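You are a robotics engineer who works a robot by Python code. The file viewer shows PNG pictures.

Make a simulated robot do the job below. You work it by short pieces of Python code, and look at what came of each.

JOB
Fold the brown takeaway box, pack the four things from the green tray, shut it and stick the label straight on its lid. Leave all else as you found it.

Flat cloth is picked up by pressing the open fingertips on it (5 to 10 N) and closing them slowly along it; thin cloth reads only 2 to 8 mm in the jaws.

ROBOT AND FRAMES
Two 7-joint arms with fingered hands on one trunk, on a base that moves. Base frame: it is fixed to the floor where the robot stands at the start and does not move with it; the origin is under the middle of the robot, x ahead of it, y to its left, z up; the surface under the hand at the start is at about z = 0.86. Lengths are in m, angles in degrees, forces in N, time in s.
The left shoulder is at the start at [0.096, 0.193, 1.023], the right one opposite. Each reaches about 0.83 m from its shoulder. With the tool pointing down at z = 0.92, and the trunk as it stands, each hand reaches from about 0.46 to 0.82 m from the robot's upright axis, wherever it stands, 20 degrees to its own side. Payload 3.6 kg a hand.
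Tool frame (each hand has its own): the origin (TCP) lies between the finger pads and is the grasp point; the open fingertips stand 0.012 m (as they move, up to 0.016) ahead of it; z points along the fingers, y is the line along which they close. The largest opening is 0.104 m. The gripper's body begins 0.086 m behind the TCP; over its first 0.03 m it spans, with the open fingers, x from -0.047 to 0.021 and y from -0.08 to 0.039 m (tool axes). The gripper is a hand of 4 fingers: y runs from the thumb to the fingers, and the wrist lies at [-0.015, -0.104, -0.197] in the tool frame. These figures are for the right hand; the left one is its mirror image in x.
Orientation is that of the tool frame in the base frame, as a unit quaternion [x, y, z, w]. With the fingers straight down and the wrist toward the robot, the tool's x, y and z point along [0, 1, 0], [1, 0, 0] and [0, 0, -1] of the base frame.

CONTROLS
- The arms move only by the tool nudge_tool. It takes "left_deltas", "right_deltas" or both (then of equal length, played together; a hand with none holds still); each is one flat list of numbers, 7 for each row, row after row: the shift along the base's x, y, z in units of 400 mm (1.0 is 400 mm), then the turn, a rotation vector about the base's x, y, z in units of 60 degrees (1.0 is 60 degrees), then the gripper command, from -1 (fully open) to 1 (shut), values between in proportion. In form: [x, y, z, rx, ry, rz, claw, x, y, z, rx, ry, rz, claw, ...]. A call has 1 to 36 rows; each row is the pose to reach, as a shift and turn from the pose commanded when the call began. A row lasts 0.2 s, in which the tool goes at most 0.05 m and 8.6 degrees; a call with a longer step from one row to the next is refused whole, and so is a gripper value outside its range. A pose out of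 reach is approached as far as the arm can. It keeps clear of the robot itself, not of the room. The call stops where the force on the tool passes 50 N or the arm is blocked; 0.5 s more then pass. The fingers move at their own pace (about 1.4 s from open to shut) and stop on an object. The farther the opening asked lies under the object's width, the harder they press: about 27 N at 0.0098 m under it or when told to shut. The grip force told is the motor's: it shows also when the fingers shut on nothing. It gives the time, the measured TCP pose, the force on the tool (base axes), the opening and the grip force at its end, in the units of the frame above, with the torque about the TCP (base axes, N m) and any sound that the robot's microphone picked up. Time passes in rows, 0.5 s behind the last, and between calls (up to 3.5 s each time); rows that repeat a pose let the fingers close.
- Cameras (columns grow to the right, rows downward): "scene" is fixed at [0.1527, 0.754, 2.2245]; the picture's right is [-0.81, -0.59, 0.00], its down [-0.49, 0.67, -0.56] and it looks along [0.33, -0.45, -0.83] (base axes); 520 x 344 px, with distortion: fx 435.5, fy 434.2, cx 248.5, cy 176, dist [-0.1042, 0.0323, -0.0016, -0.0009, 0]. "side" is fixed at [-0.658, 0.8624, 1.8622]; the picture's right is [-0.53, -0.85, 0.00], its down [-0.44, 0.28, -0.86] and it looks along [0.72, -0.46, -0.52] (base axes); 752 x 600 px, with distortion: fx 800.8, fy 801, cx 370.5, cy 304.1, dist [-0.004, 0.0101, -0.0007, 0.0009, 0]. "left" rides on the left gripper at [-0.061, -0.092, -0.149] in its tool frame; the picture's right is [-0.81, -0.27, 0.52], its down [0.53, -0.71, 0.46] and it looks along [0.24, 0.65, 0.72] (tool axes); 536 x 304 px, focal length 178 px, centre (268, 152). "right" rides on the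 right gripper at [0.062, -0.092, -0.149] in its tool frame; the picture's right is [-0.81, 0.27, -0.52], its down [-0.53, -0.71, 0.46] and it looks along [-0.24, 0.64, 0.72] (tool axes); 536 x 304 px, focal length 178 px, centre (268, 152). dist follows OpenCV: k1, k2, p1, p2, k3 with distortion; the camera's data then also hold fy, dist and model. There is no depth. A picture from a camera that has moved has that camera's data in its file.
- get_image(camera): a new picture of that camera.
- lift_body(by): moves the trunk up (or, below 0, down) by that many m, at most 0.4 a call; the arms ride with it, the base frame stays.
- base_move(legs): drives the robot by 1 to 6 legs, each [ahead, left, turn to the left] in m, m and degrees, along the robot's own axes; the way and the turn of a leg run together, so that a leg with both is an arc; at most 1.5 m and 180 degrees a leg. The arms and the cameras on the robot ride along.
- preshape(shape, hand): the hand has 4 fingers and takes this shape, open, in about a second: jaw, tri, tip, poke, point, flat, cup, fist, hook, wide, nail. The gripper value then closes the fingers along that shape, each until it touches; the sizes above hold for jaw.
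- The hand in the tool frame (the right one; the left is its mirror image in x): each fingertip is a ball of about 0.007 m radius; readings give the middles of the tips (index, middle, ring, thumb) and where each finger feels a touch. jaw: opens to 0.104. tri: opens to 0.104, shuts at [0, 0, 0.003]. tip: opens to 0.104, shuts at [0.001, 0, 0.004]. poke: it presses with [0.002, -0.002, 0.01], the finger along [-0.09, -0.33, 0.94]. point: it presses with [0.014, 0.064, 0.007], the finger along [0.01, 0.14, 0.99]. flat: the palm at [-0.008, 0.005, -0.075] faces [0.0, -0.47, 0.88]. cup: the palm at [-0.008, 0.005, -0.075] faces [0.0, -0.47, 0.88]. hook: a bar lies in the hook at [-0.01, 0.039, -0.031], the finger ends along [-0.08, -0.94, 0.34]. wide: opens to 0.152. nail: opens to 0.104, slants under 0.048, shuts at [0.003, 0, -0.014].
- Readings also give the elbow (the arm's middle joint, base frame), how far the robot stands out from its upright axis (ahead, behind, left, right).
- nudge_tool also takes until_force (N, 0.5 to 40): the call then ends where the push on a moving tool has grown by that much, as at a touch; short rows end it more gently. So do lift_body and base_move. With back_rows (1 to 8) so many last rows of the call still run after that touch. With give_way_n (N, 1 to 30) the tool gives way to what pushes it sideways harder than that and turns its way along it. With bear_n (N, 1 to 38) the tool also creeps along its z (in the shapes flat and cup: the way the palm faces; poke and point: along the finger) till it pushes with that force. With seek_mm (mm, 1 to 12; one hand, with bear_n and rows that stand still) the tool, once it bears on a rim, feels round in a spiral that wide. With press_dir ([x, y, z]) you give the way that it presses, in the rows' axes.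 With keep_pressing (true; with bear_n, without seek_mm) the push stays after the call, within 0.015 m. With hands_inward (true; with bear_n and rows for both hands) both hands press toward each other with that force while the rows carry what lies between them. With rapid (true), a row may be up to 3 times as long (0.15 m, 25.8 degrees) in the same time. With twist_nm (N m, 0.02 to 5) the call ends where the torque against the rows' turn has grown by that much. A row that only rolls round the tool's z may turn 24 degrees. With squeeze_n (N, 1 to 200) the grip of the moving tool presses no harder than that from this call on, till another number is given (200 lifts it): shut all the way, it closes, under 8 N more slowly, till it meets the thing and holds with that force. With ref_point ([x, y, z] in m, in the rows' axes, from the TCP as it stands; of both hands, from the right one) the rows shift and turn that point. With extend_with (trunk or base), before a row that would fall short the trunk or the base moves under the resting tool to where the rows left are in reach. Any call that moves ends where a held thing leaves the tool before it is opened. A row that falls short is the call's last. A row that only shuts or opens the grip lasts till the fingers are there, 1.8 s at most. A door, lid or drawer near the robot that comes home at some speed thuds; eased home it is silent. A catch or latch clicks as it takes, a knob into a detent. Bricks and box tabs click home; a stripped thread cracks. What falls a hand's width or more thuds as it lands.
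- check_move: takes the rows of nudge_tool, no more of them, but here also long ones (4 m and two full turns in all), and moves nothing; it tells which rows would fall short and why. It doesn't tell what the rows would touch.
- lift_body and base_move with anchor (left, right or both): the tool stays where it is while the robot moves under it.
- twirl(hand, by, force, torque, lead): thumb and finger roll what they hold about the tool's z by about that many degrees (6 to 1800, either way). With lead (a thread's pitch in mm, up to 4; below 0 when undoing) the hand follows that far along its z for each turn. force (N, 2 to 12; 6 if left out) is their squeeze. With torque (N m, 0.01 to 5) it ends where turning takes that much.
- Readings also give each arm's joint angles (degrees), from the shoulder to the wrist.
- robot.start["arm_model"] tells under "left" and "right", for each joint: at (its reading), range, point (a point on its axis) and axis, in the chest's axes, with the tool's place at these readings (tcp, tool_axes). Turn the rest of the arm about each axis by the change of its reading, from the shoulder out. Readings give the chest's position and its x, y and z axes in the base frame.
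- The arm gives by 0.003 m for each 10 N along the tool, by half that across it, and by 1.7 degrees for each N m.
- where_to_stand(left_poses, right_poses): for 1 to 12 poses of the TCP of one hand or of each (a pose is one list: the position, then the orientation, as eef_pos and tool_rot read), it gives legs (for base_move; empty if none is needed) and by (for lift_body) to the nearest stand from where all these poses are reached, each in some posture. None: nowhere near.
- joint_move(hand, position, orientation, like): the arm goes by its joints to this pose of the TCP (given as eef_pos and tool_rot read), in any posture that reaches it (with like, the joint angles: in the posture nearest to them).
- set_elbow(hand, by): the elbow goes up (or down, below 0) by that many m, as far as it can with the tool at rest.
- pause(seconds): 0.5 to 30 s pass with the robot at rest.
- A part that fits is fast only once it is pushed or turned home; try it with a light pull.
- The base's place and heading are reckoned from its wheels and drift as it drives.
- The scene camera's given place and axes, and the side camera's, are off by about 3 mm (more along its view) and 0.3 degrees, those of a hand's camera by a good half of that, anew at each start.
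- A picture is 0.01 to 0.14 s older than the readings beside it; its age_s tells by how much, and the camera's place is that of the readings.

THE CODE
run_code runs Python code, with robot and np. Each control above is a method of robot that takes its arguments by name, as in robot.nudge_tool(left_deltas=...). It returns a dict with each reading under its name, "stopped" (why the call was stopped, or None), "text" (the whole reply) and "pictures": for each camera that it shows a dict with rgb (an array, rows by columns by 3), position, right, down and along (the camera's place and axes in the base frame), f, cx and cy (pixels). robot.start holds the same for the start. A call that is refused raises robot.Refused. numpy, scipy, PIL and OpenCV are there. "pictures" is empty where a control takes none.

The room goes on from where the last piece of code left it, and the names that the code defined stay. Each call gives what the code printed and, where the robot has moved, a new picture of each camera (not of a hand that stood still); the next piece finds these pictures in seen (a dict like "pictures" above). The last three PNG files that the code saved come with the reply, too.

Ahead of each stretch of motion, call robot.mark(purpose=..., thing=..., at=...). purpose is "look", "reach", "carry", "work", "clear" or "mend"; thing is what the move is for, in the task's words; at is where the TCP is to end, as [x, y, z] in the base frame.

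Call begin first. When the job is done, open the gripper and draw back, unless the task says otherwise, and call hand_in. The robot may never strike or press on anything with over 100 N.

Request:
begin()

```text
The code runs in /workdir/runs/start0.
time_s: 0.0
left_eef_pos: [0.5344, -0.0251, 1.0455]
left_tool_rot: [0.707, 0.707, -0.001, 0.0]
left_wrist_force: [-0.7, 0.7, -0.1]
left_ft_torque: [0.0, -0.01, 0.01]
left_grip_width: 0.1037
left_gripper_force: 0.0
left_shape: jaw
left_fingertips: [[-0.0057, 0.0581, 0.0033], [0.0105, 0.0585, 0.0034], [0.0281, 0.0606, 0.0], [0.0005, -0.0593, 0.0013]]
left_joint angles: [135.2, 11.3, -57.9, 94.9, 61.2, -115.2, 68.9]
left_elbow: [0.4014, 0.2291, 1.0836]
right_eef_pos: [0.2981, -0.4222, 1.0082]
right_tool_rot: [0.706, 0.708, 0.0, 0.001]
right_wrist_force: [0.1, 0.7, 0.0]
right_ft_torque: [0.0, -0.02, 0.0]
right_grip_width: 0.1036
right_gripper_force: 0.0
right_shape: jaw
right_fingertips: [[0.0061, 0.0582, 0.0028], [-0.0105, 0.0593, 0.0046], [-0.028, 0.0589, 0.0], [0.0, -0.0596, 0.0021]]
right_joint angles: [9.3, 70.6, 89.5, 126.9, 97.9, -113.9, 19.1]
right_elbow: [0.0594, -0.4962, 0.9589]
trunk travel left (down, up): [-0.25, 0.286]
robot x, y, heading: [-0.0031, 0.0044, 0.0]
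stands out: [0.611, 0.292, 0.297, 0.557]
chest position: [0.079, -0.0001, 1.0339]
chest axes: [[0.8012, 0.0, -0.5984], [0.0, 1.0, 0.0], [0.5984, 0.0, 0.8012]]
at 0 s; pictures: scene, right, left, side
```

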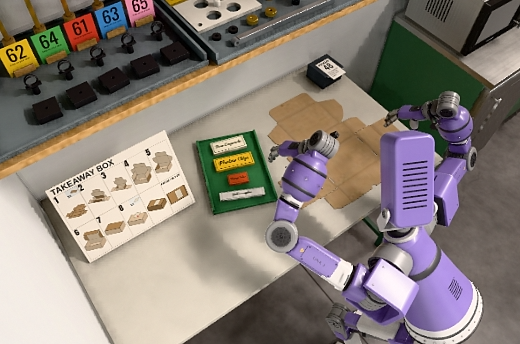

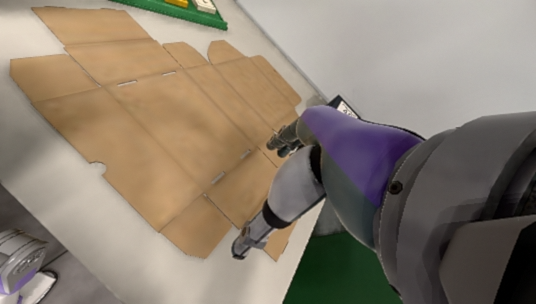

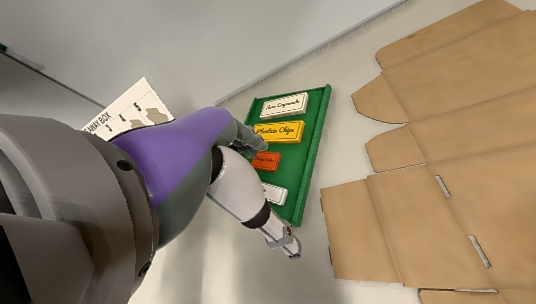

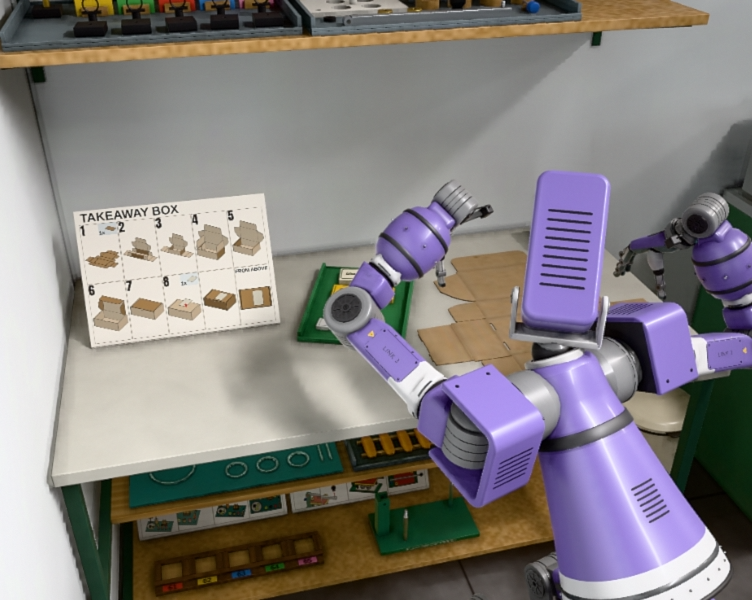

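```python
import numpy as np, cv2, os
from PIL import Image
print(robot.start.keys())
P=robot.start['pictures']
for k,v in P.items():
    print(k,{a:(b if a!='rgb' else b.shape) for a,b in v.items()})
print(robot.start['arm_model'])
def save(img,name,s=1):
    im=Image.fromarray(np.ascontiguousarray(img).astype(np.uint8))
    if s!=1: im=im.resize((int(im.width*s),int(im.height*s)),Image.LANCZOS)
    im.save(name)
save(P['side']['rgb'][185:355,65:295],'a.png',6)
save(P['scene']['rgb'][120:270,40:205],'b.png',8)
save(P['scene']['rgb'][40:240,180:440],'c.png',5)
```

```text
dict_keys(['stopped', 'text', 'time_s', 'left_eef_pos', 'left_tool_rot', 'left_wrist_force', 'left_ft_torque', 'left_grip_width', 'left_gripper_force', 'left_shape', 'left_fingertips', 'left_joint angles', 'left_elbow', 'right_eef_pos', 'right_tool_rot', 'right_wrist_force', 'right_ft_torque', 'right_grip_width', 'right_gripper_force', 'right_shape', 'right_fingertips', 'right_joint angles', 'right_elbow', 'trunk travel left (down, up)', 'robot x, y, heading', 'stands out', 'chest position', 'chest axes', 'pictures', 'arm_model'])
scene {'position': array([0.1527, 0.754 , 2.2245]), 'right': array([-0.805 , -0.5932,  0.    ]), 'down': array([-0.4914,  0.6668, -0.5603]), 'along': array([ 0.3324, -0.4511, -0.8283]), 'f': 435.5, 'cx': 248.5, 'cy': 176.0, 'fy': 434.2, 'dist': array([-0.1042,  0.0323, -0.0016, -0.0009,  0.    ]), 'model': 'radial', 'age_s': 0.104, 'rgb': (344, 520, 3)}
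right {'position': array([ 0.2052, -0.363 ,  1.1571]), 'right': array([ 0.2755, -0.8104,  0.5171]), 'down': array([-0.7137, -0.5327, -0.4548]), 'along': array([ 0.644 , -0.2437, -0.7251]), 'f': 178.3, 'cx': 268.0, 'cy': 152.0, 'age_s': 0.087, 'rgb': (304, 536, 3)}
left {'position': array([ 0.4431, -0.0859,  1.1943]), 'right': array([-0.2758, -0.8094, -0.5184]), 'down': array([-0.7126,  0.5341, -0.4549]), 'along': array([ 0.6451,  0.2439, -0.7242]), 'f': 178.3, 'cx': 268.0, 'cy': 152.0, 'age_s': 0.093, 'rgb': (304, 536, 3)}
side {'position': array([-0.658 ,  0.8624,  1.8622]), 'right': array([-0.5329, -0.8462,  0.    ]), 'down': array([-0.4379,  0.2758, -0.8557]), 'along': array([ 0.7241, -0.456 , -0.5175]), 'f': 800.8, 'cx': 370.5, 'cy': 304.1, 'fy': 801.0, 'dist': array([-0.004 ,  0.0101, -0.0007,  0.0009,  0.    ]), 'model': 'radial', 'age_s': 0.093, 'rgb': (600, 752, 3)}
{'left': {'at': [135.16, 11.3, -57.94, 94.87, 61.25, -115.17, 68.9], 'range': [[-66.0, 170.0], [-23.0, 147.0], [-147.0, 147.0], [2.0, 144.0], [-164.0, 164.0], [-115.0, 115.0], [-172.0, 172.0]], 'point': [[0.02, 0.1246, 0.0], [0.02, 0.1926, 0.0], [0.0847, 0.2109, 0.0651], [0.2282, 0.2295, 0.2313], [0.2184, 0.1553, 0.2924], [0.1563, -0.0101, 0.3769], [0.2092, -0.0101, 0.3615]], 'axis': [[0.0, -1.0, 0.0], [-0.709, 0.0, 0.7052], [-0.6915, -0.1959, -0.6953], [0.6742, -0.5205, -0.5239], [0.317, 0.8447, -0.4313], [-0.2605, -0.3597, -0.896], [-0.9602, -0.0005, 0.2793]], 'slides': [False, False, False, False, False, False, False], 'tcp': [0.3581, -0.025, 0.2815], 'tool_axes': [[-0.0003, 1.0, 0.0004], [0.8009, 0.0, 0.5987], [0.5987, 0.0006, -0.8009]]}, 'right': {'at': [9.35, 70.58, 89.47, 126.87, 97.88, -113.88, 19.15], 'range': [[-66.0, 170.0], [-23.0, 147.0], [-147.0, 147.0], [2.0, 144.0], [-164.0, 164.0], [-115.0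, 115.0], [-172.0, 172.0]], 'point': [[0.02, -0.1246, 0.0], [0.02, -0.1926, 0.0], [0.0251, -0.2809, -0.0307], [0.0327, -0.4966, -0.0752], [0.0178, -0.4967, 0.0203], [-0.0111, -0.438, 0.2049], [0.0417, -0.4379, 0.1895]], 'axis': [[0.0, -1.0, 0.0], [-0.9867, 0.0, -0.1625], [0.054, -0.9431, -0.3281], [-0.9881, -0.0031, -0.1538], [-0.1477, 0.2999, 0.9425], [0.0927, -0.9445, 0.3151], [0.9601, 0.001, -0.2795]], 'slides': [False, False, False, False, False, False, False], 'tcp': [0.1906, -0.4228, 0.1094], 'tool_axes': [[-0.0011, 1.0, -0.0001], [0.801, 0.001, 0.5986], [0.5986, 0.0005, -0.801]]}}
at 0 s; pictures: a.png, b.png, c.png
```

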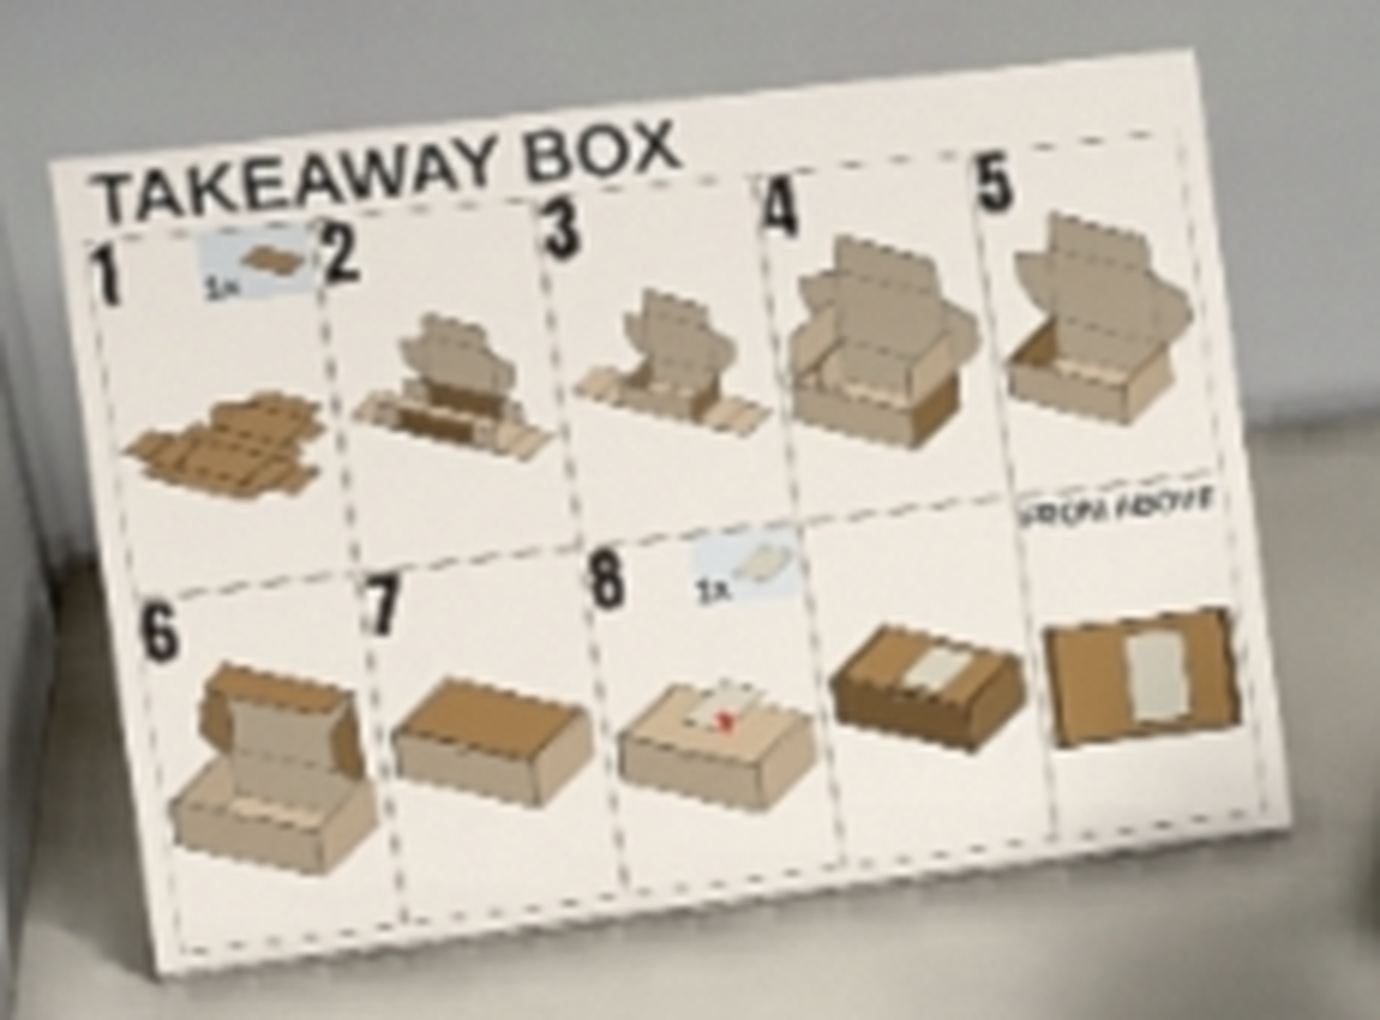

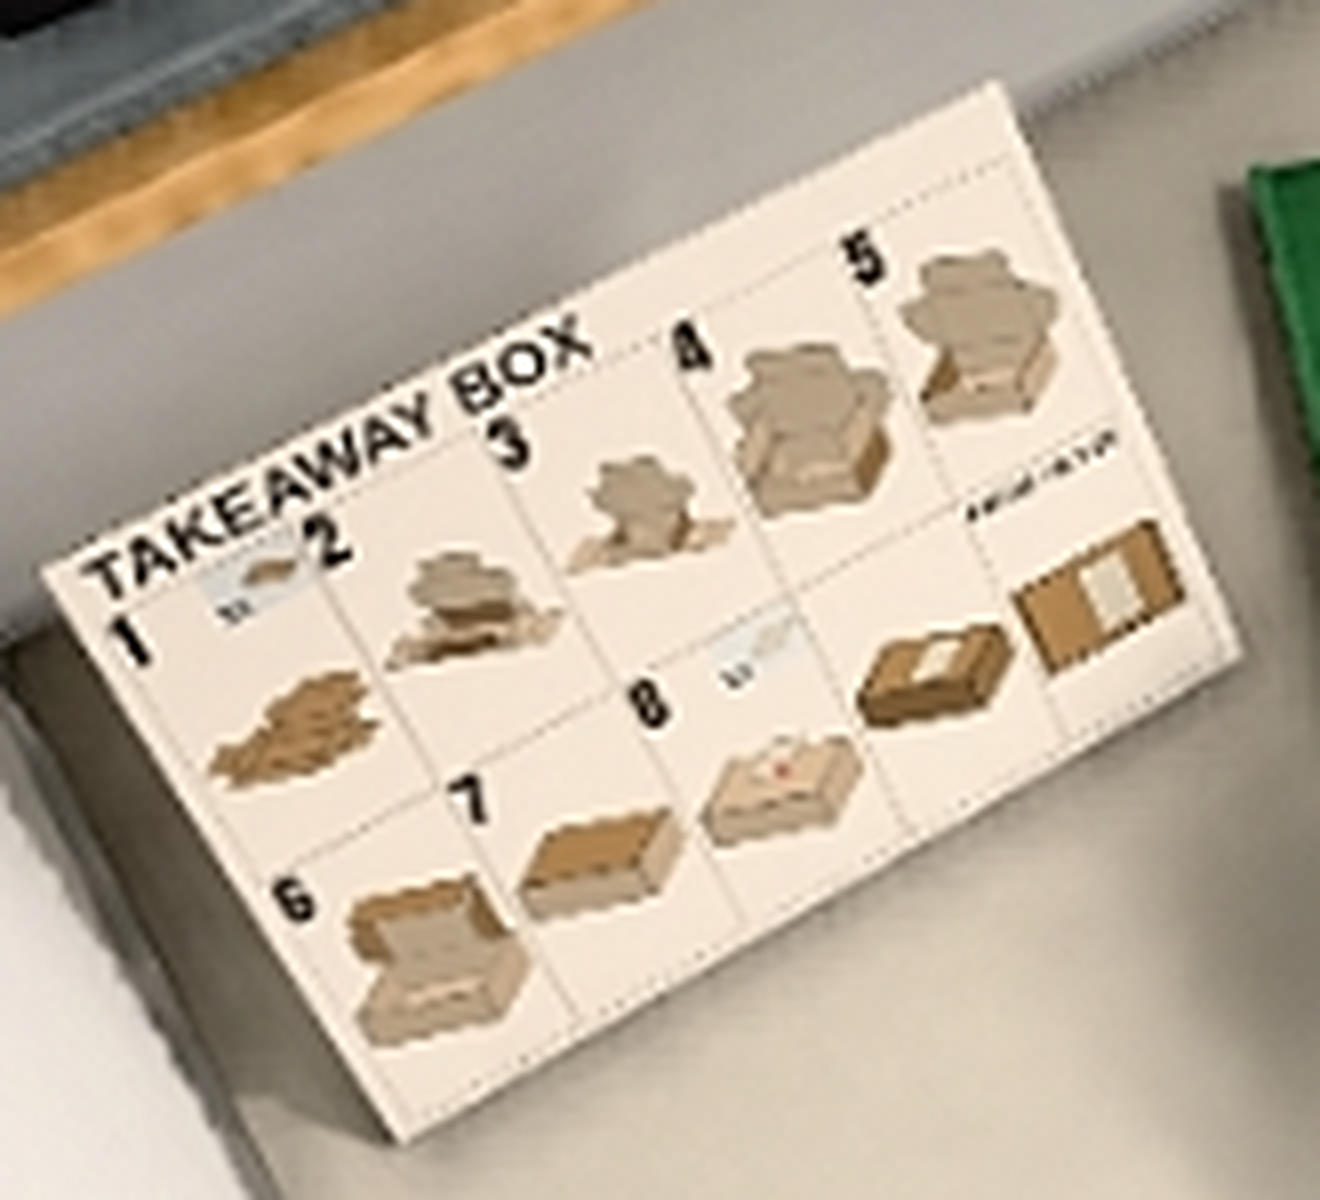

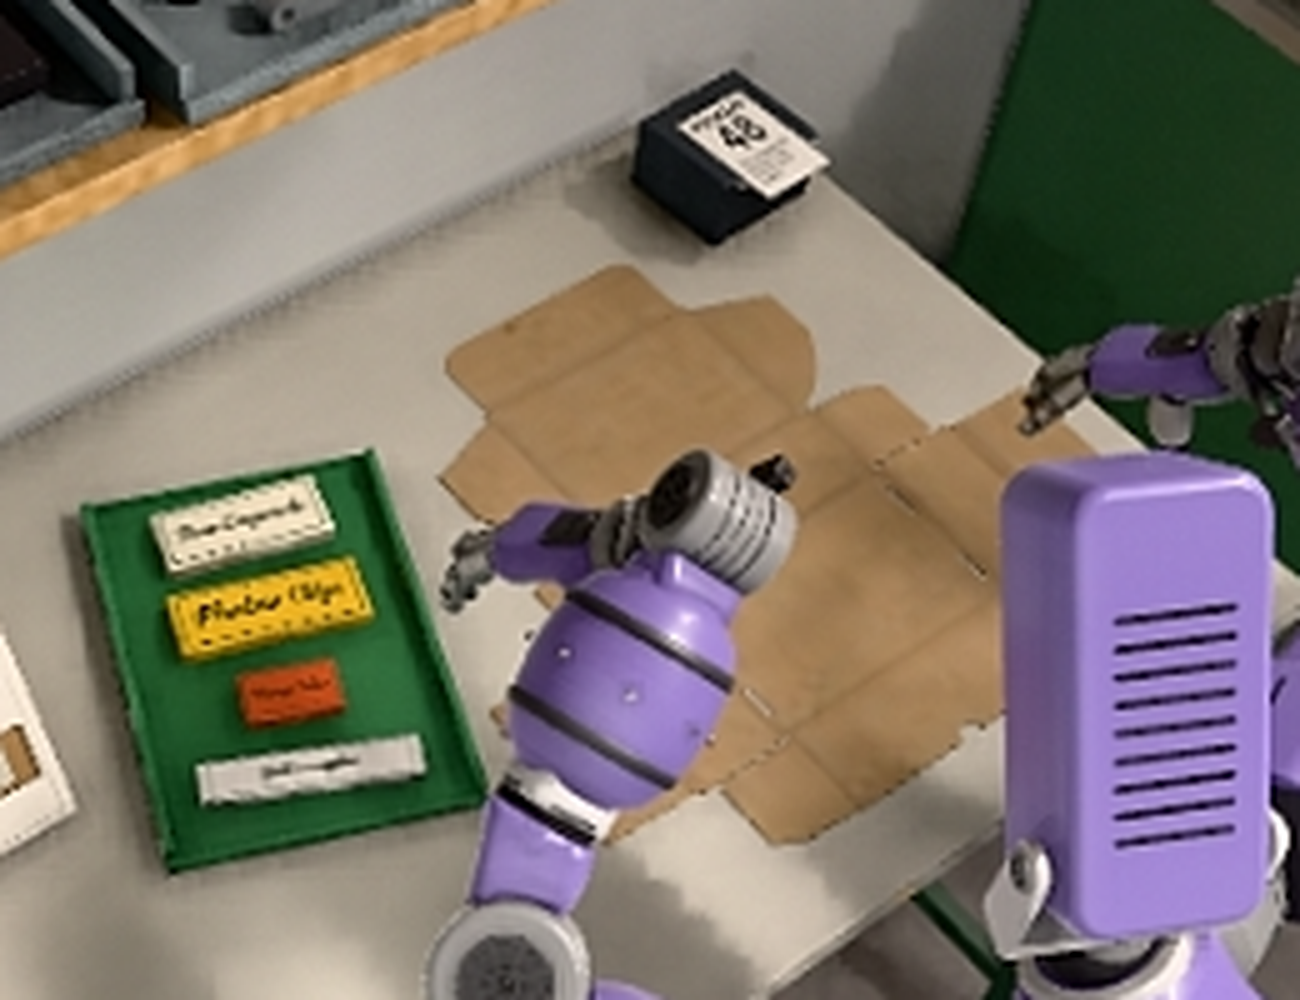

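```python
from scipy.spatial.transform import Rotation as Rot
from PIL import ImageDraw
def proj(cam,pts):
    pts=np.asarray(pts,float); d=pts-cam['position']
    x=d@cam['right'];y=d@cam['down'];z=d@cam['along']
    z=np.where(z<1e-4,1e-4,z)
    x=x/z;y=y/z
    if 'dist' in cam:
        k1,k2,p1,p2,k3=cam['dist'];r2=x*x+y*y
        rad=1+k1*r2+k2*r2*r2+k3*r2**3
        x,y=x*rad+2*p1*x*y+p2*(r2+2*x*x), y*rad+p1*(r2+2*y*y)+2*p2*x*y
    return np.stack([cam['f']*x+cam['cx'],cam.get('fy',cam['f'])*y+cam['cy']],-1)
def ray(cam,u,v):
    if 'dist' in cam:
        K=np.array([[cam['f'],0,cam['cx']],[0,cam['fy'],cam['cy']],[0,0,1]])
        x,y=cv2.undistortPoints(np.array([[[u,v]]],float),K,np.array(cam['dist']))[0,0]
    else:
        x=(u-cam['cx'])/cam['f'];y=(v-cam['cy'])/cam['f']
    d=x*cam['right']+y*cam['down']+cam['along']
    return d/np.linalg.norm(d)
def onz(cam,u,v,z):
    d=ray(cam,u,v);return cam['position']+d*(z-cam['position'][2])/d[2]
def tri(obs):
    A=np.zeros((3,3));b=np.zeros(3)
    for cam,u,v in obs:
        d=ray(cam,u,v);M=np.eye(3)-np.outer(d,d);A+=M;b+=M@cam['position']
    p=np.linalg.solve(A,b)
    return p,[np.round(proj(c,p)-[u,v],1) for c,u,v in obs]
def ortho(cam,z,xr=(0.2,0.85),yr=(-0.6,0.25),res=0.0006,grid=0.05,name=None):
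    xs=np.arange(xr[1],xr[0],-res);ys=np.arange(yr[1],yr[0],-res)
    X,Y=np.meshgrid(xs,ys,indexing='ij')
    uv=proj(cam,np.stack([X,Y,np.full_like(X,z)],-1)).astype(np.float32)
    im=cv2.remap(cam['rgb'],uv[...,0],uv[...,1],cv2.INTER_CUBIC)
    im=Image.fromarray(im);dr=ImageDraw.Draw(im,'RGBA')
    if grid:
        for x in np.arange(np.ceil(xr[0]/grid)*grid,xr[1],grid):
            r=(xr[1]-x)/res;dr.line([(0,r),(im.width,r)],fill=(0,255,255,70));dr.text((2,r),'%.2f'%x,fill=(255,0,0))
        for y in np.arange(np.ceil(yr[0]/grid)*grid,yr[1],grid):
            c=(yr[1]-y)/res;dr.line([(c,0),(c,im.height)],fill=(0,255,255,70));dr.text((c,2),'%.2f'%y,fill=(255,0,0))
    if name: im.save(name)
    return im
def avg(camname,n=6):
    ims=[]
    for i in range(n):
        r=robot.get_image(camera=camname); c=r['pictures'][camname]; ims.append(c['rgb'].astype(float))
    c=dict(c);c['rgb']=np.mean(ims,0).round().astype(np.uint8);return c
S0={k:avg(k) for k in ['scene','side','left','right']}
for k,n in zip(['scene','left','right'],'abc'):
    ortho(S0[k],0.86,name=n+'.png')
```

```text
at 0 s; pictures: a.png, b.png, c.png
```

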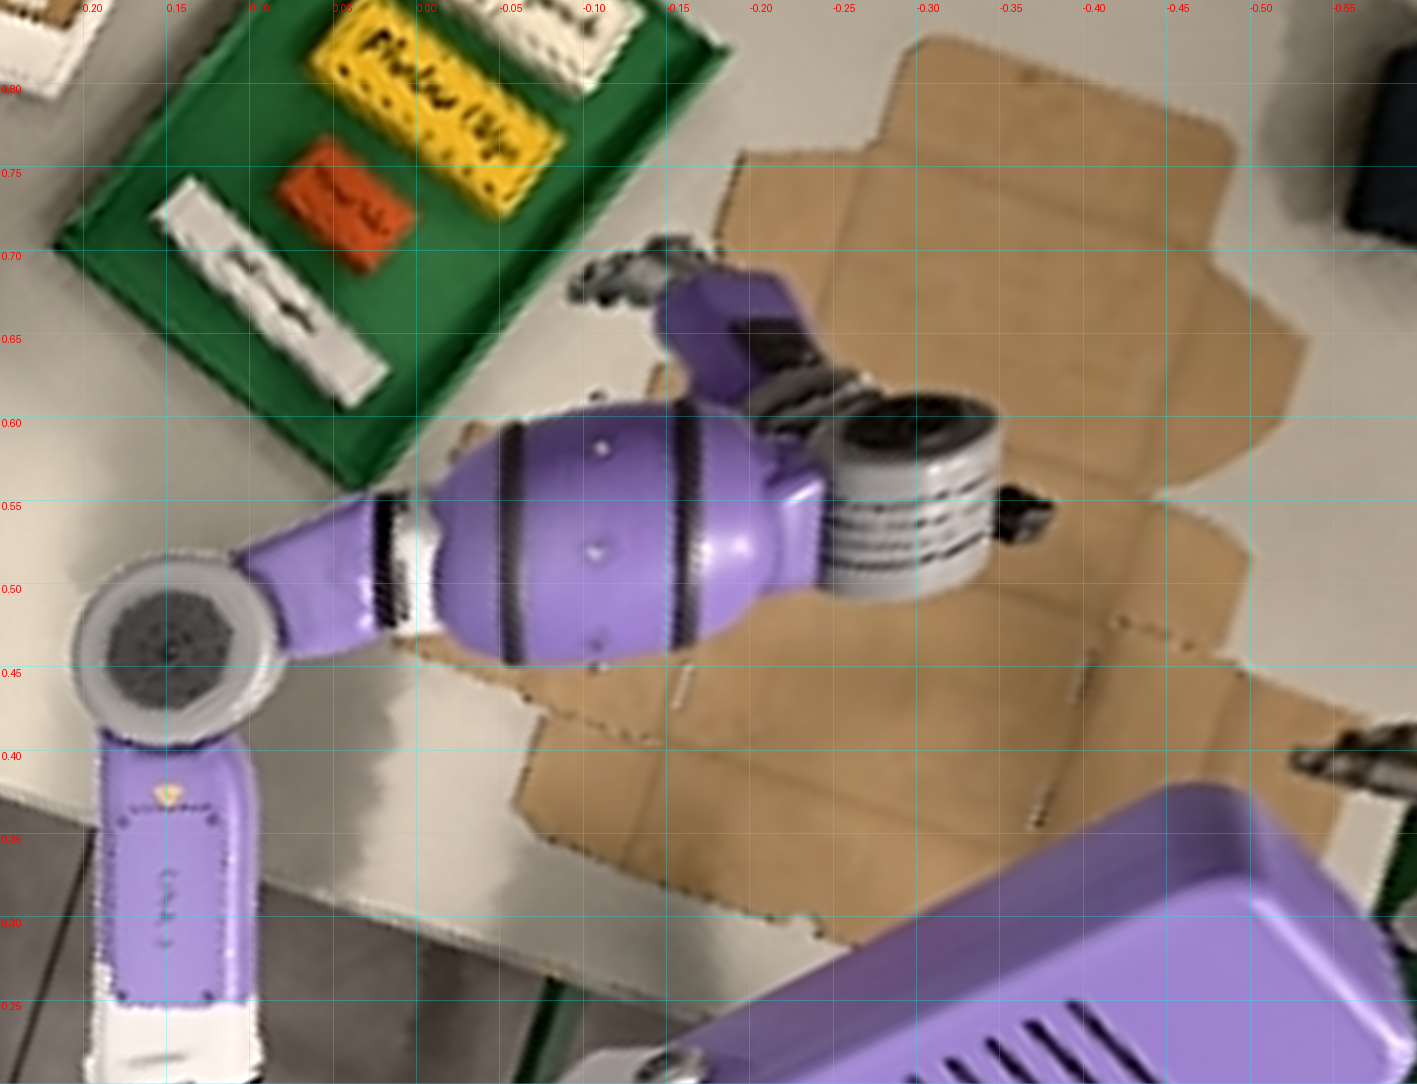

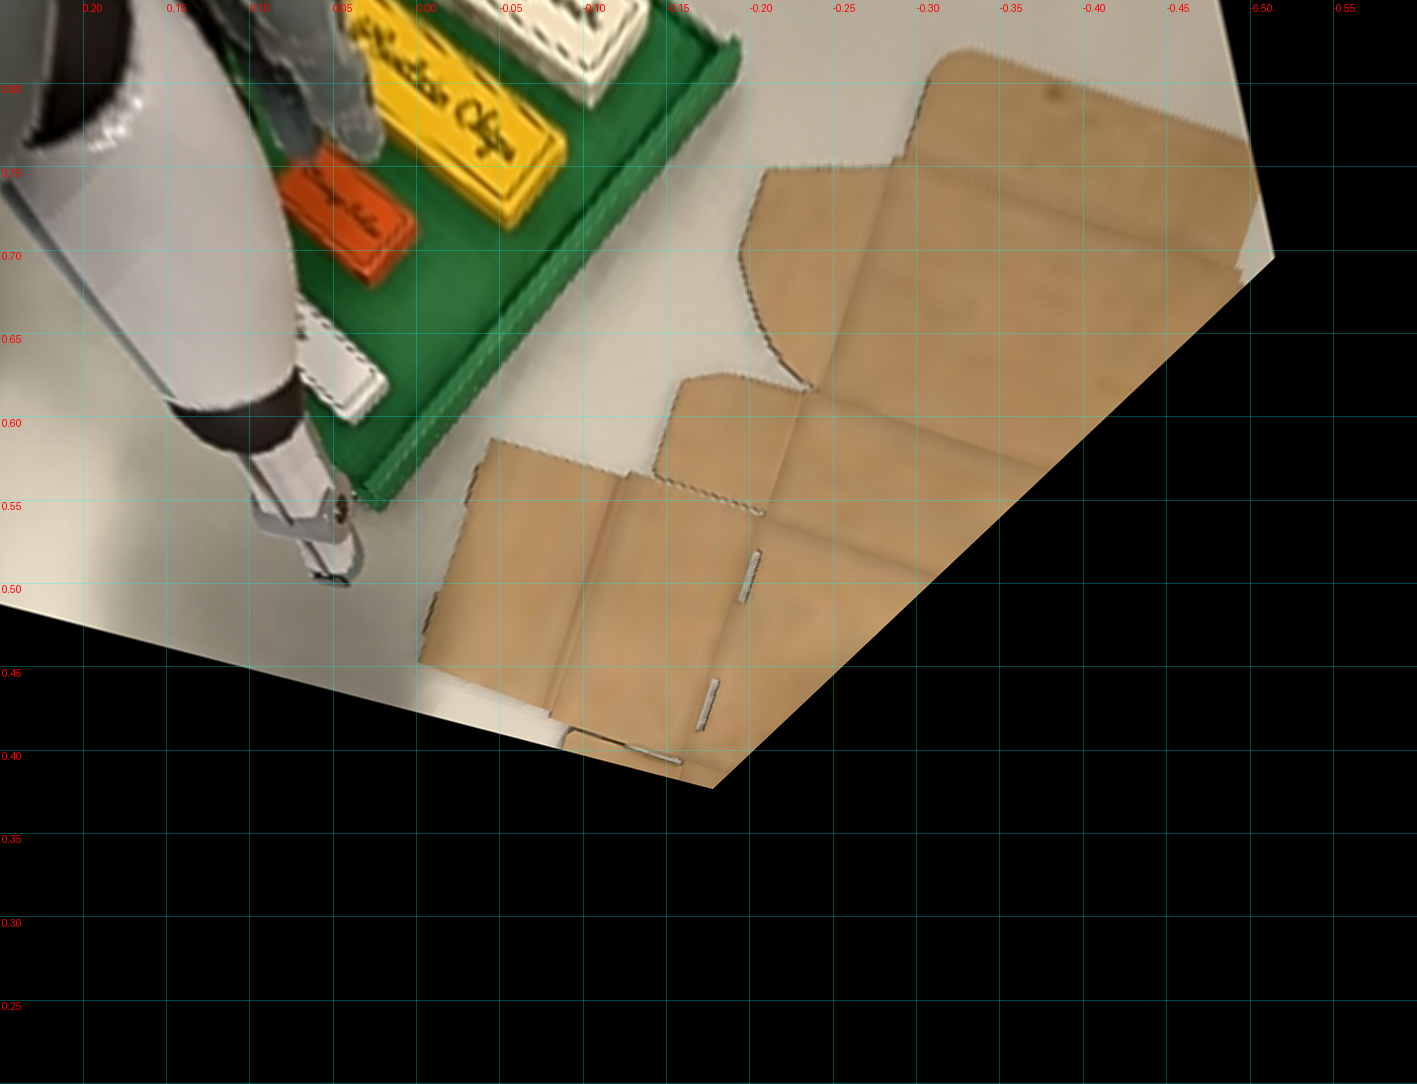

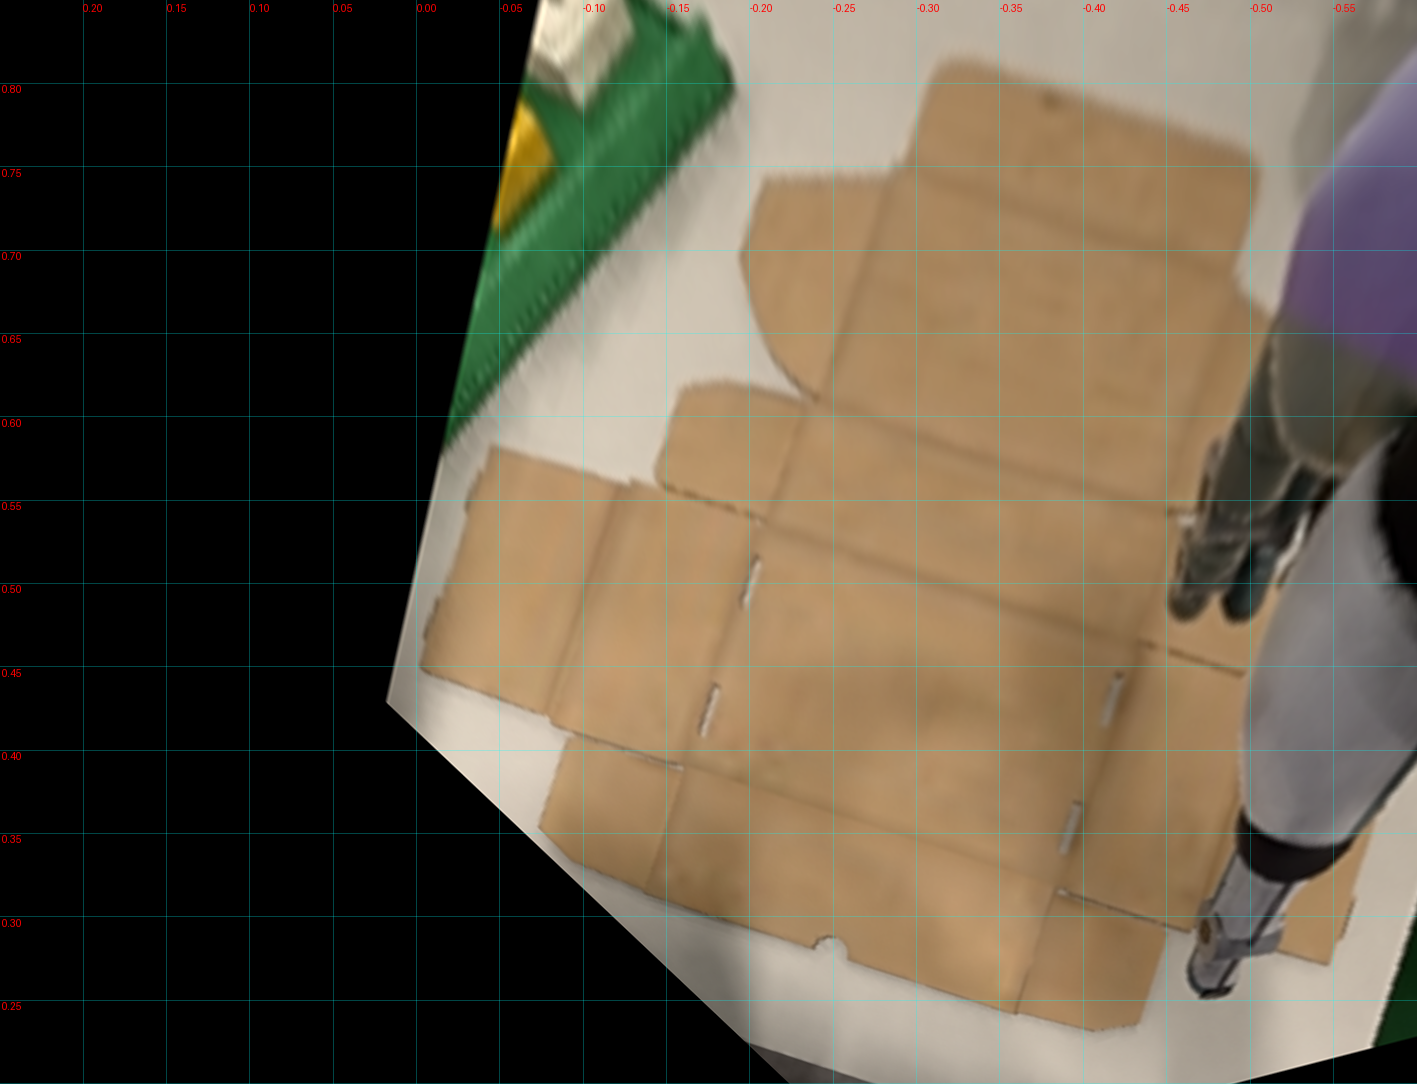

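```python
save(S0['left']['rgb'][0:304,300:536],'a.png',5)
save(S0['right']['rgb'][0:280,0:370],'b.png',4)
save(S0['side']['rgb'][220:400,290:700],'c.png',4)
```

```text
at 0 s; pictures: a.png, b.png, c.png
```

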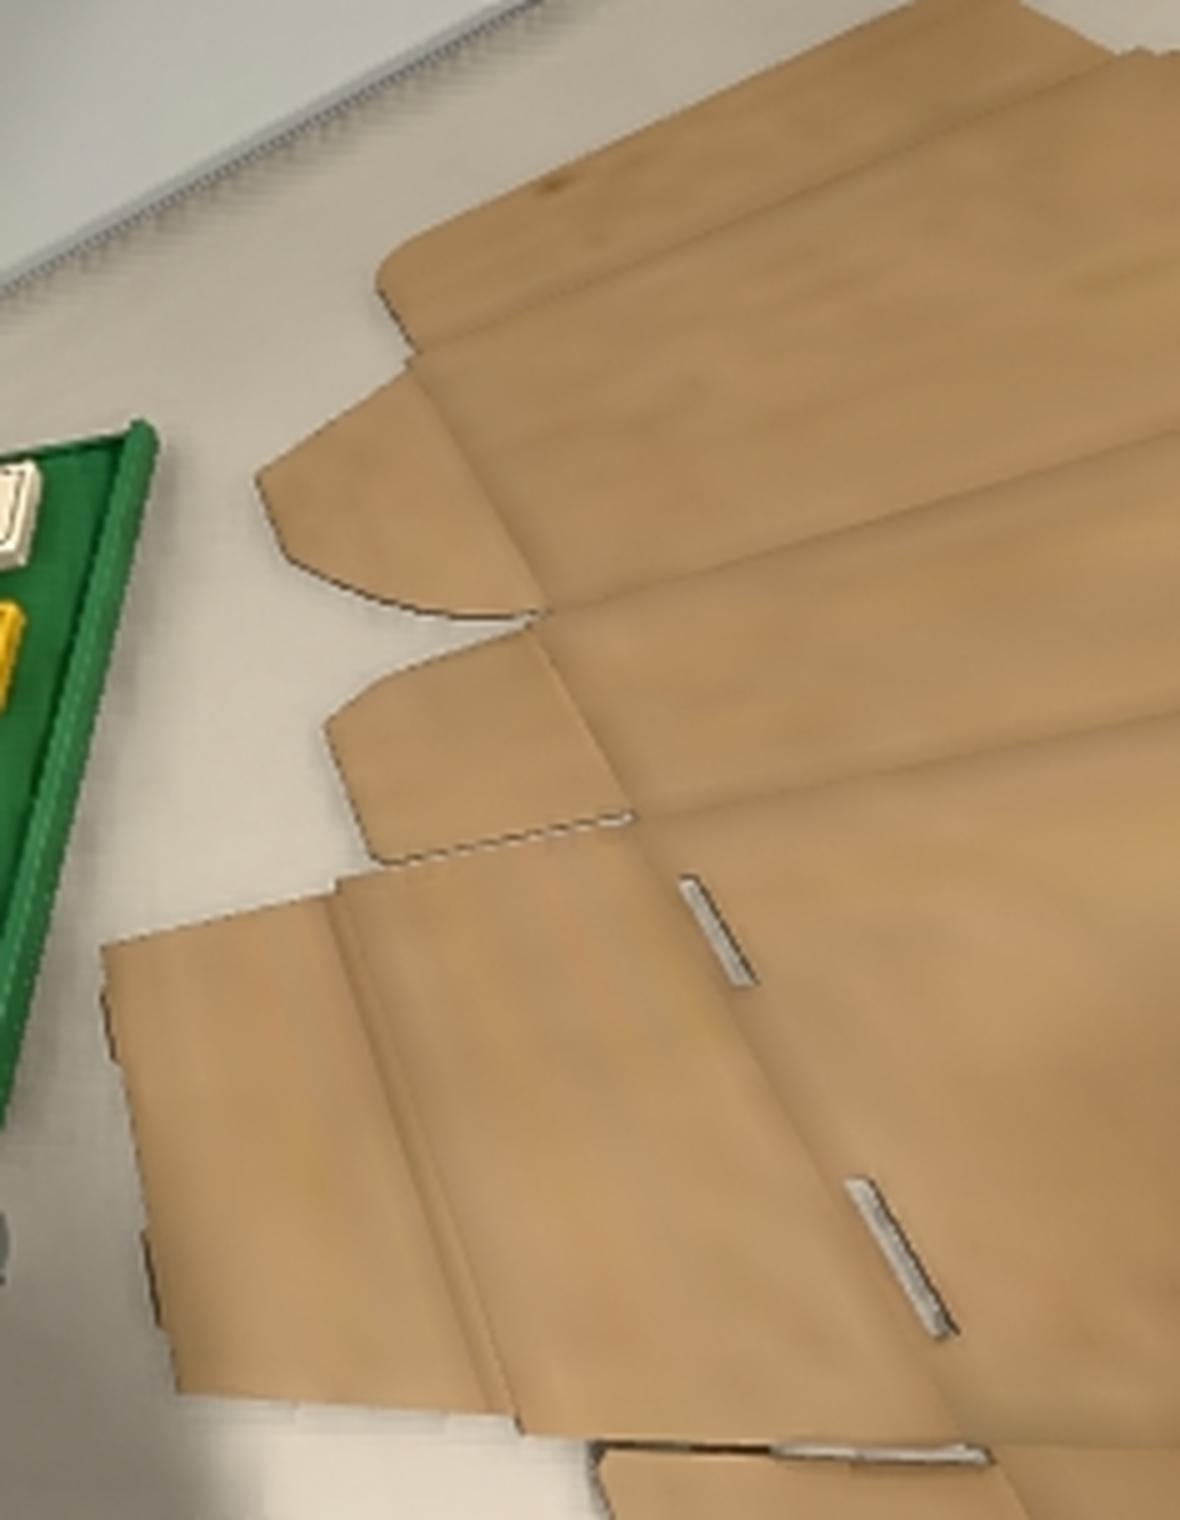

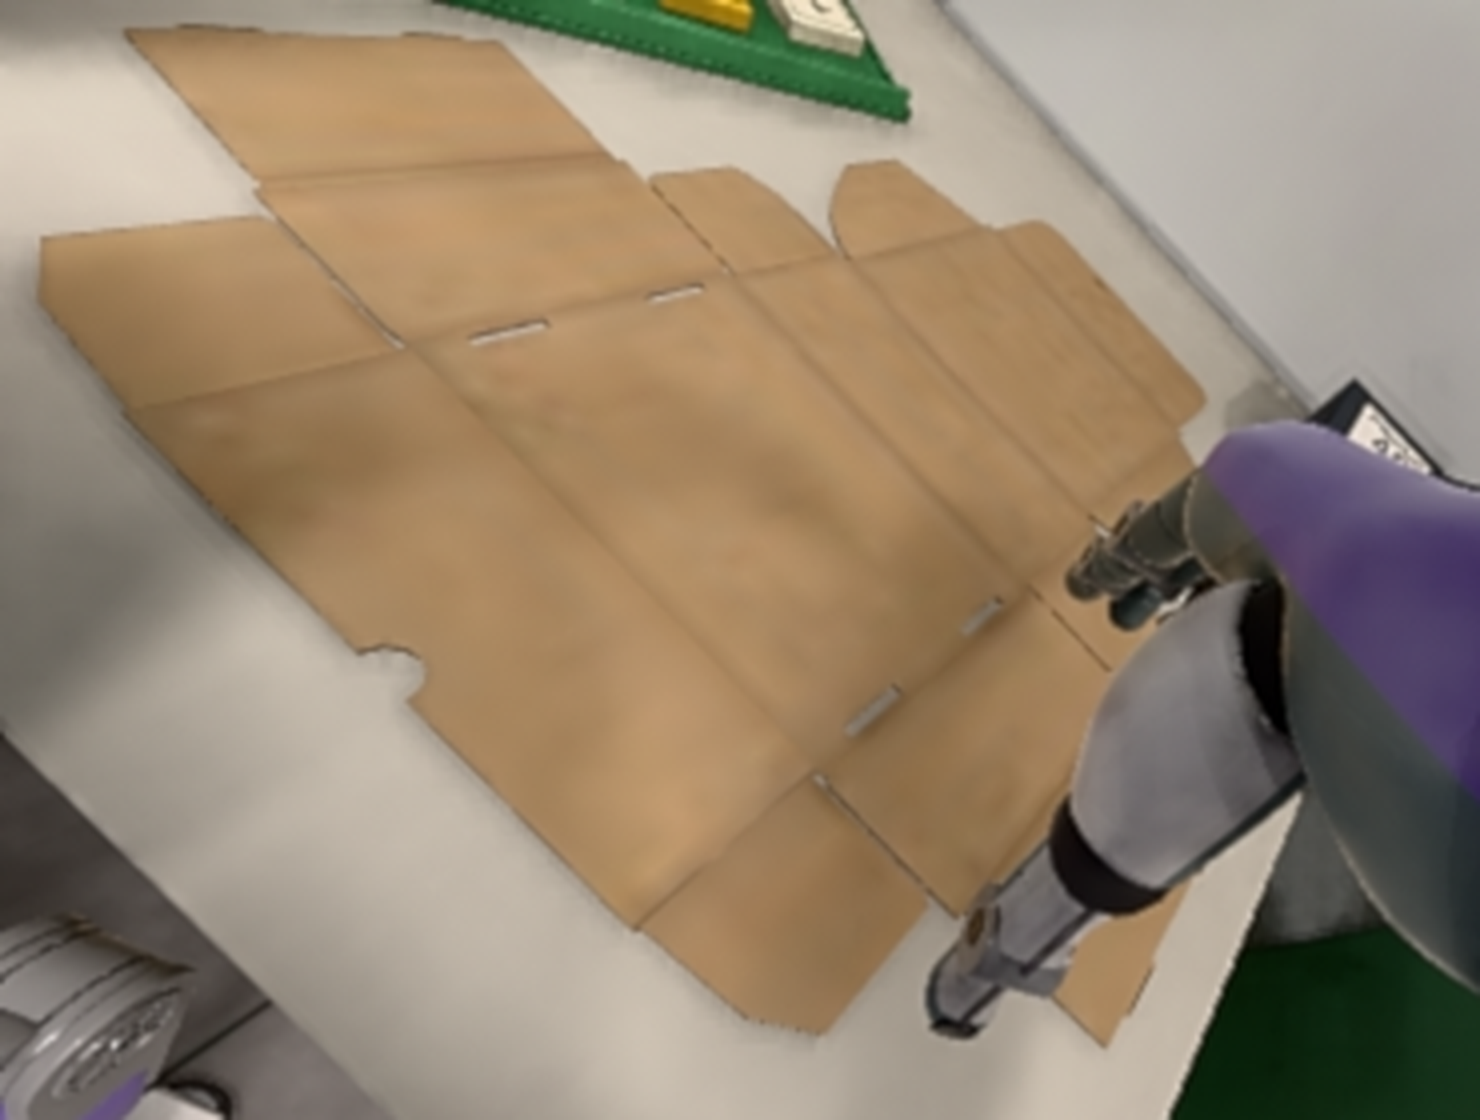

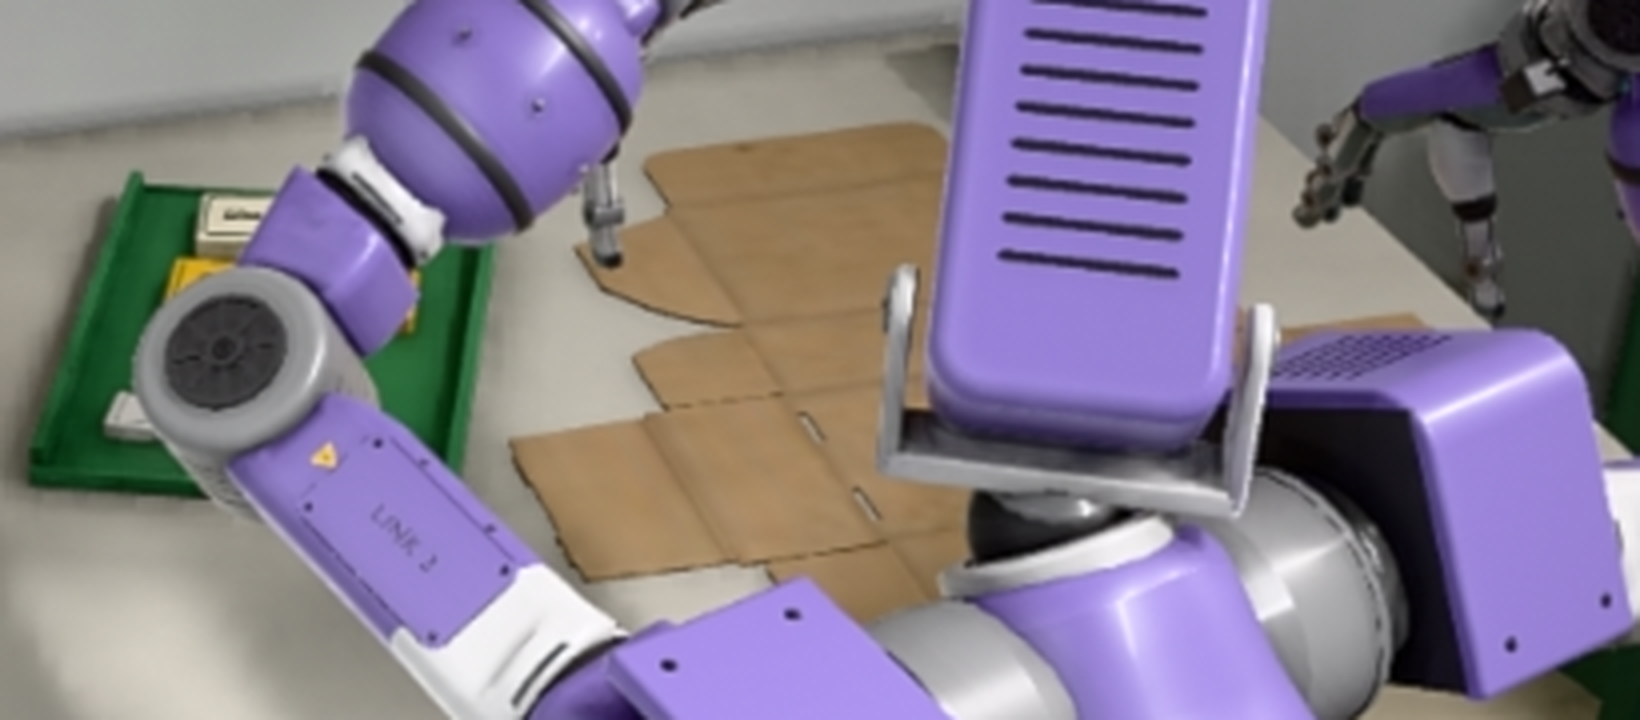

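```python
np.set_printoptions(precision=4,suppress=True,linewidth=160)
pts={'A':((104,946),(500,42),(510,440)),'B':((180,1391),(126,31),(585,581)),'C':((382,862),(650,178),None),'D':((325,725),(735,168),(633,358)),
'E':((255,480),(897,160),(575,248)),'F':((286,555),(847,165),None),'G':((688,877),(703,288),(803,413)),'H':((745,986),(647,298),(820,442)),
'I':((856,1180),(547,326),(857,488)),'J':((948,1336),(472,341),(876,520)),'K':((405,362),(997,229),(665,210)),'L':((550,186),(1095,283),(743,148)),
'M':((988,1456),(402,346),None),'N':((521,1433),(255,190),None),'O':((634,817),(733,273),None),'P':((334,880),(625,160),(645,413))}
for k,(l,r,s) in pts.items():
    ob=[(S0['left'],l[0]/5+300,l[1]/5),(S0['right'],r[0]/4,r[1]/4)]
    p,e=tri(ob)
    print(k,p,e, (proj(S0['side'],p)-[s[0]/4+290,s[1]/4+220]) if s else '')
```

```text
A [ 0.5856 -0.0454  0.8584] [array([-0.1,  0.5]), array([0.5, 0. ])] [-0.9458  2.0673]
B [ 0.4521 -0.0004  0.8569] [array([-0.1,  0.6]), array([0.8, 0.3])] [-1.1625  2.349 ]
C [ 0.5648 -0.1434  0.8586] [array([-0. ,  0.1]), array([ 0.1, -0. ])] 
D [ 0.6209 -0.1596  0.8575] [array([-0. ,  0.3]), array([ 0.2, -0. ])] [-0.9585  2.0755]
E [ 0.7471 -0.2095  0.8572] [array([ 0. , -0.2]), array([-0.1,  0.1])] [-0.6967  1.9647]
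F [ 0.6991 -0.1941  0.8584] [array([-0. ,  0.2]), array([ 0.1, -0.1])] 
G [ 0.5188 -0.2056  0.857 ] [array([-0.1,  0.6]), array([ 0.4, -0.1])] [-1.0667  2.4776]
H [ 0.4883 -0.1946  0.858 ] [array([-0. ,  0.2]), array([ 0.2, -0. ])] [-0.4901  2.3691]
I [ 0.4414 -0.1799  0.8556] [array([-0. ,  0.6]), array([ 0.5, -0. ])] [-1.4106  3.4039]
J [ 0.4109 -0.1702  0.8576] [array([-0. ,  0.2]), array([0.1, 0. ])] [-0.4386  2.5429]
K [ 0.7622 -0.2918  0.8534] [array([ 0.1, -1.2]), array([-0.7,  0.3])] [-0.9357  1.8735]
L [ 0.7928 -0.3801  0.8581] [array([-0.2,  1.1]), array([ 0.5, -0.3])] [-0.9023  2.5586]
M [ 0.3913 -0.1589  0.8579] [array([0. , 0.7]), array([0.5, 0. ])] 
N [ 0.4188 -0.0789  0.8571] [array([-0. ,  0.5]), array([0.6, 0.1])] 
O [ 0.5409 -0.2083  0.8578] [array([-0.1,  0.2]), array([ 0.1, -0. ])] 
P [ 0.5676 -0.1274  0.8566] [array([-0. ,  0.2]), array([ 0.2, -0. ])] [-1.2747  2.746 ]
at 0 s; pictures: none, as the robot has not moved
```

```python
def crop(cam,x0,y0,x1,y1,s,gamma=1.0):
    im=cam['rgb'][max(0,int(y0)):int(y1),max(0,int(x0)):int(x1)].astype(float)
    if gamma!=1: im=255*(im/255)**gamma
    return cv2.resize(im.clip(0,255).astype(np.uint8),None,fx=s,fy=s,interpolation=cv2.INTER_CUBIC)
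def hcat(ims):
    h=max(i.shape[0] for i in ims)
    return np.hstack([np.pad(i,((0,h-i.shape[0]),(0,4),(0,0))) for i in ims])
save(hcat([crop(S0['right'],220,100,340,270,6,0.7),crop(S0['left'],200,100,320,270,6,0.7)]),'a.png')
save(hcat([crop(S0['side'],600,180,752,320,6,0.7),crop(S0['side'],400,170,510,300,6,0.7)]),'b.png')
save(crop(S0['scene'],300,0,520,200,6,0.7),'c.png')
print(robot.start['text'])
```

```text
time_s: 0.0
left_eef_pos: [0.5344, -0.0251, 1.0455]
left_tool_rot: [0.707, 0.707, -0.001, 0.0]
left_wrist_force: [-0.7, 0.7, -0.1]
left_ft_torque: [0.0, -0.01, 0.01]
left_grip_width: 0.1037
left_gripper_force: 0.0
left_shape: jaw
left_fingertips: [[-0.0057, 0.0581, 0.0033], [0.0105, 0.0585, 0.0034], [0.0281, 0.0606, 0.0], [0.0005, -0.0593, 0.0013]]
left_joint angles: [135.2, 11.3, -57.9, 94.9, 61.2, -115.2, 68.9]
left_elbow: [0.4014, 0.2291, 1.0836]
right_eef_pos: [0.2981, -0.4222, 1.0082]
right_tool_rot: [0.706, 0.708, 0.0, 0.001]
right_wrist_force: [0.1, 0.7, 0.0]
right_ft_torque: [0.0, -0.02, 0.0]
right_grip_width: 0.1036
right_gripper_force: 0.0
right_shape: jaw
right_fingertips: [[0.0061, 0.0582, 0.0028], [-0.0105, 0.0593, 0.0046], [-0.028, 0.0589, 0.0], [0.0, -0.0596, 0.0021]]
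right_joint angles: [9.3, 70.6, 89.5, 126.9, 97.9, -113.9, 19.1]
right_elbow: [0.0594, -0.4962, 0.9589]
trunk travel left (down, up): [-0.25, 0.286]
robot x, y, heading: [-0.0031, 0.0044, 0.0]
stands out: [0.611, 0.292, 0.297, 0.557]
chest position: [0.079, -0.0001, 1.0339]
chest axes: [[0.8012, 0.0, -0.5984], [0.0, 1.0, 0.0], [0.5984, 0.0, 0.8012]]
at 0 s; pictures: a.png, b.png, c.png
```

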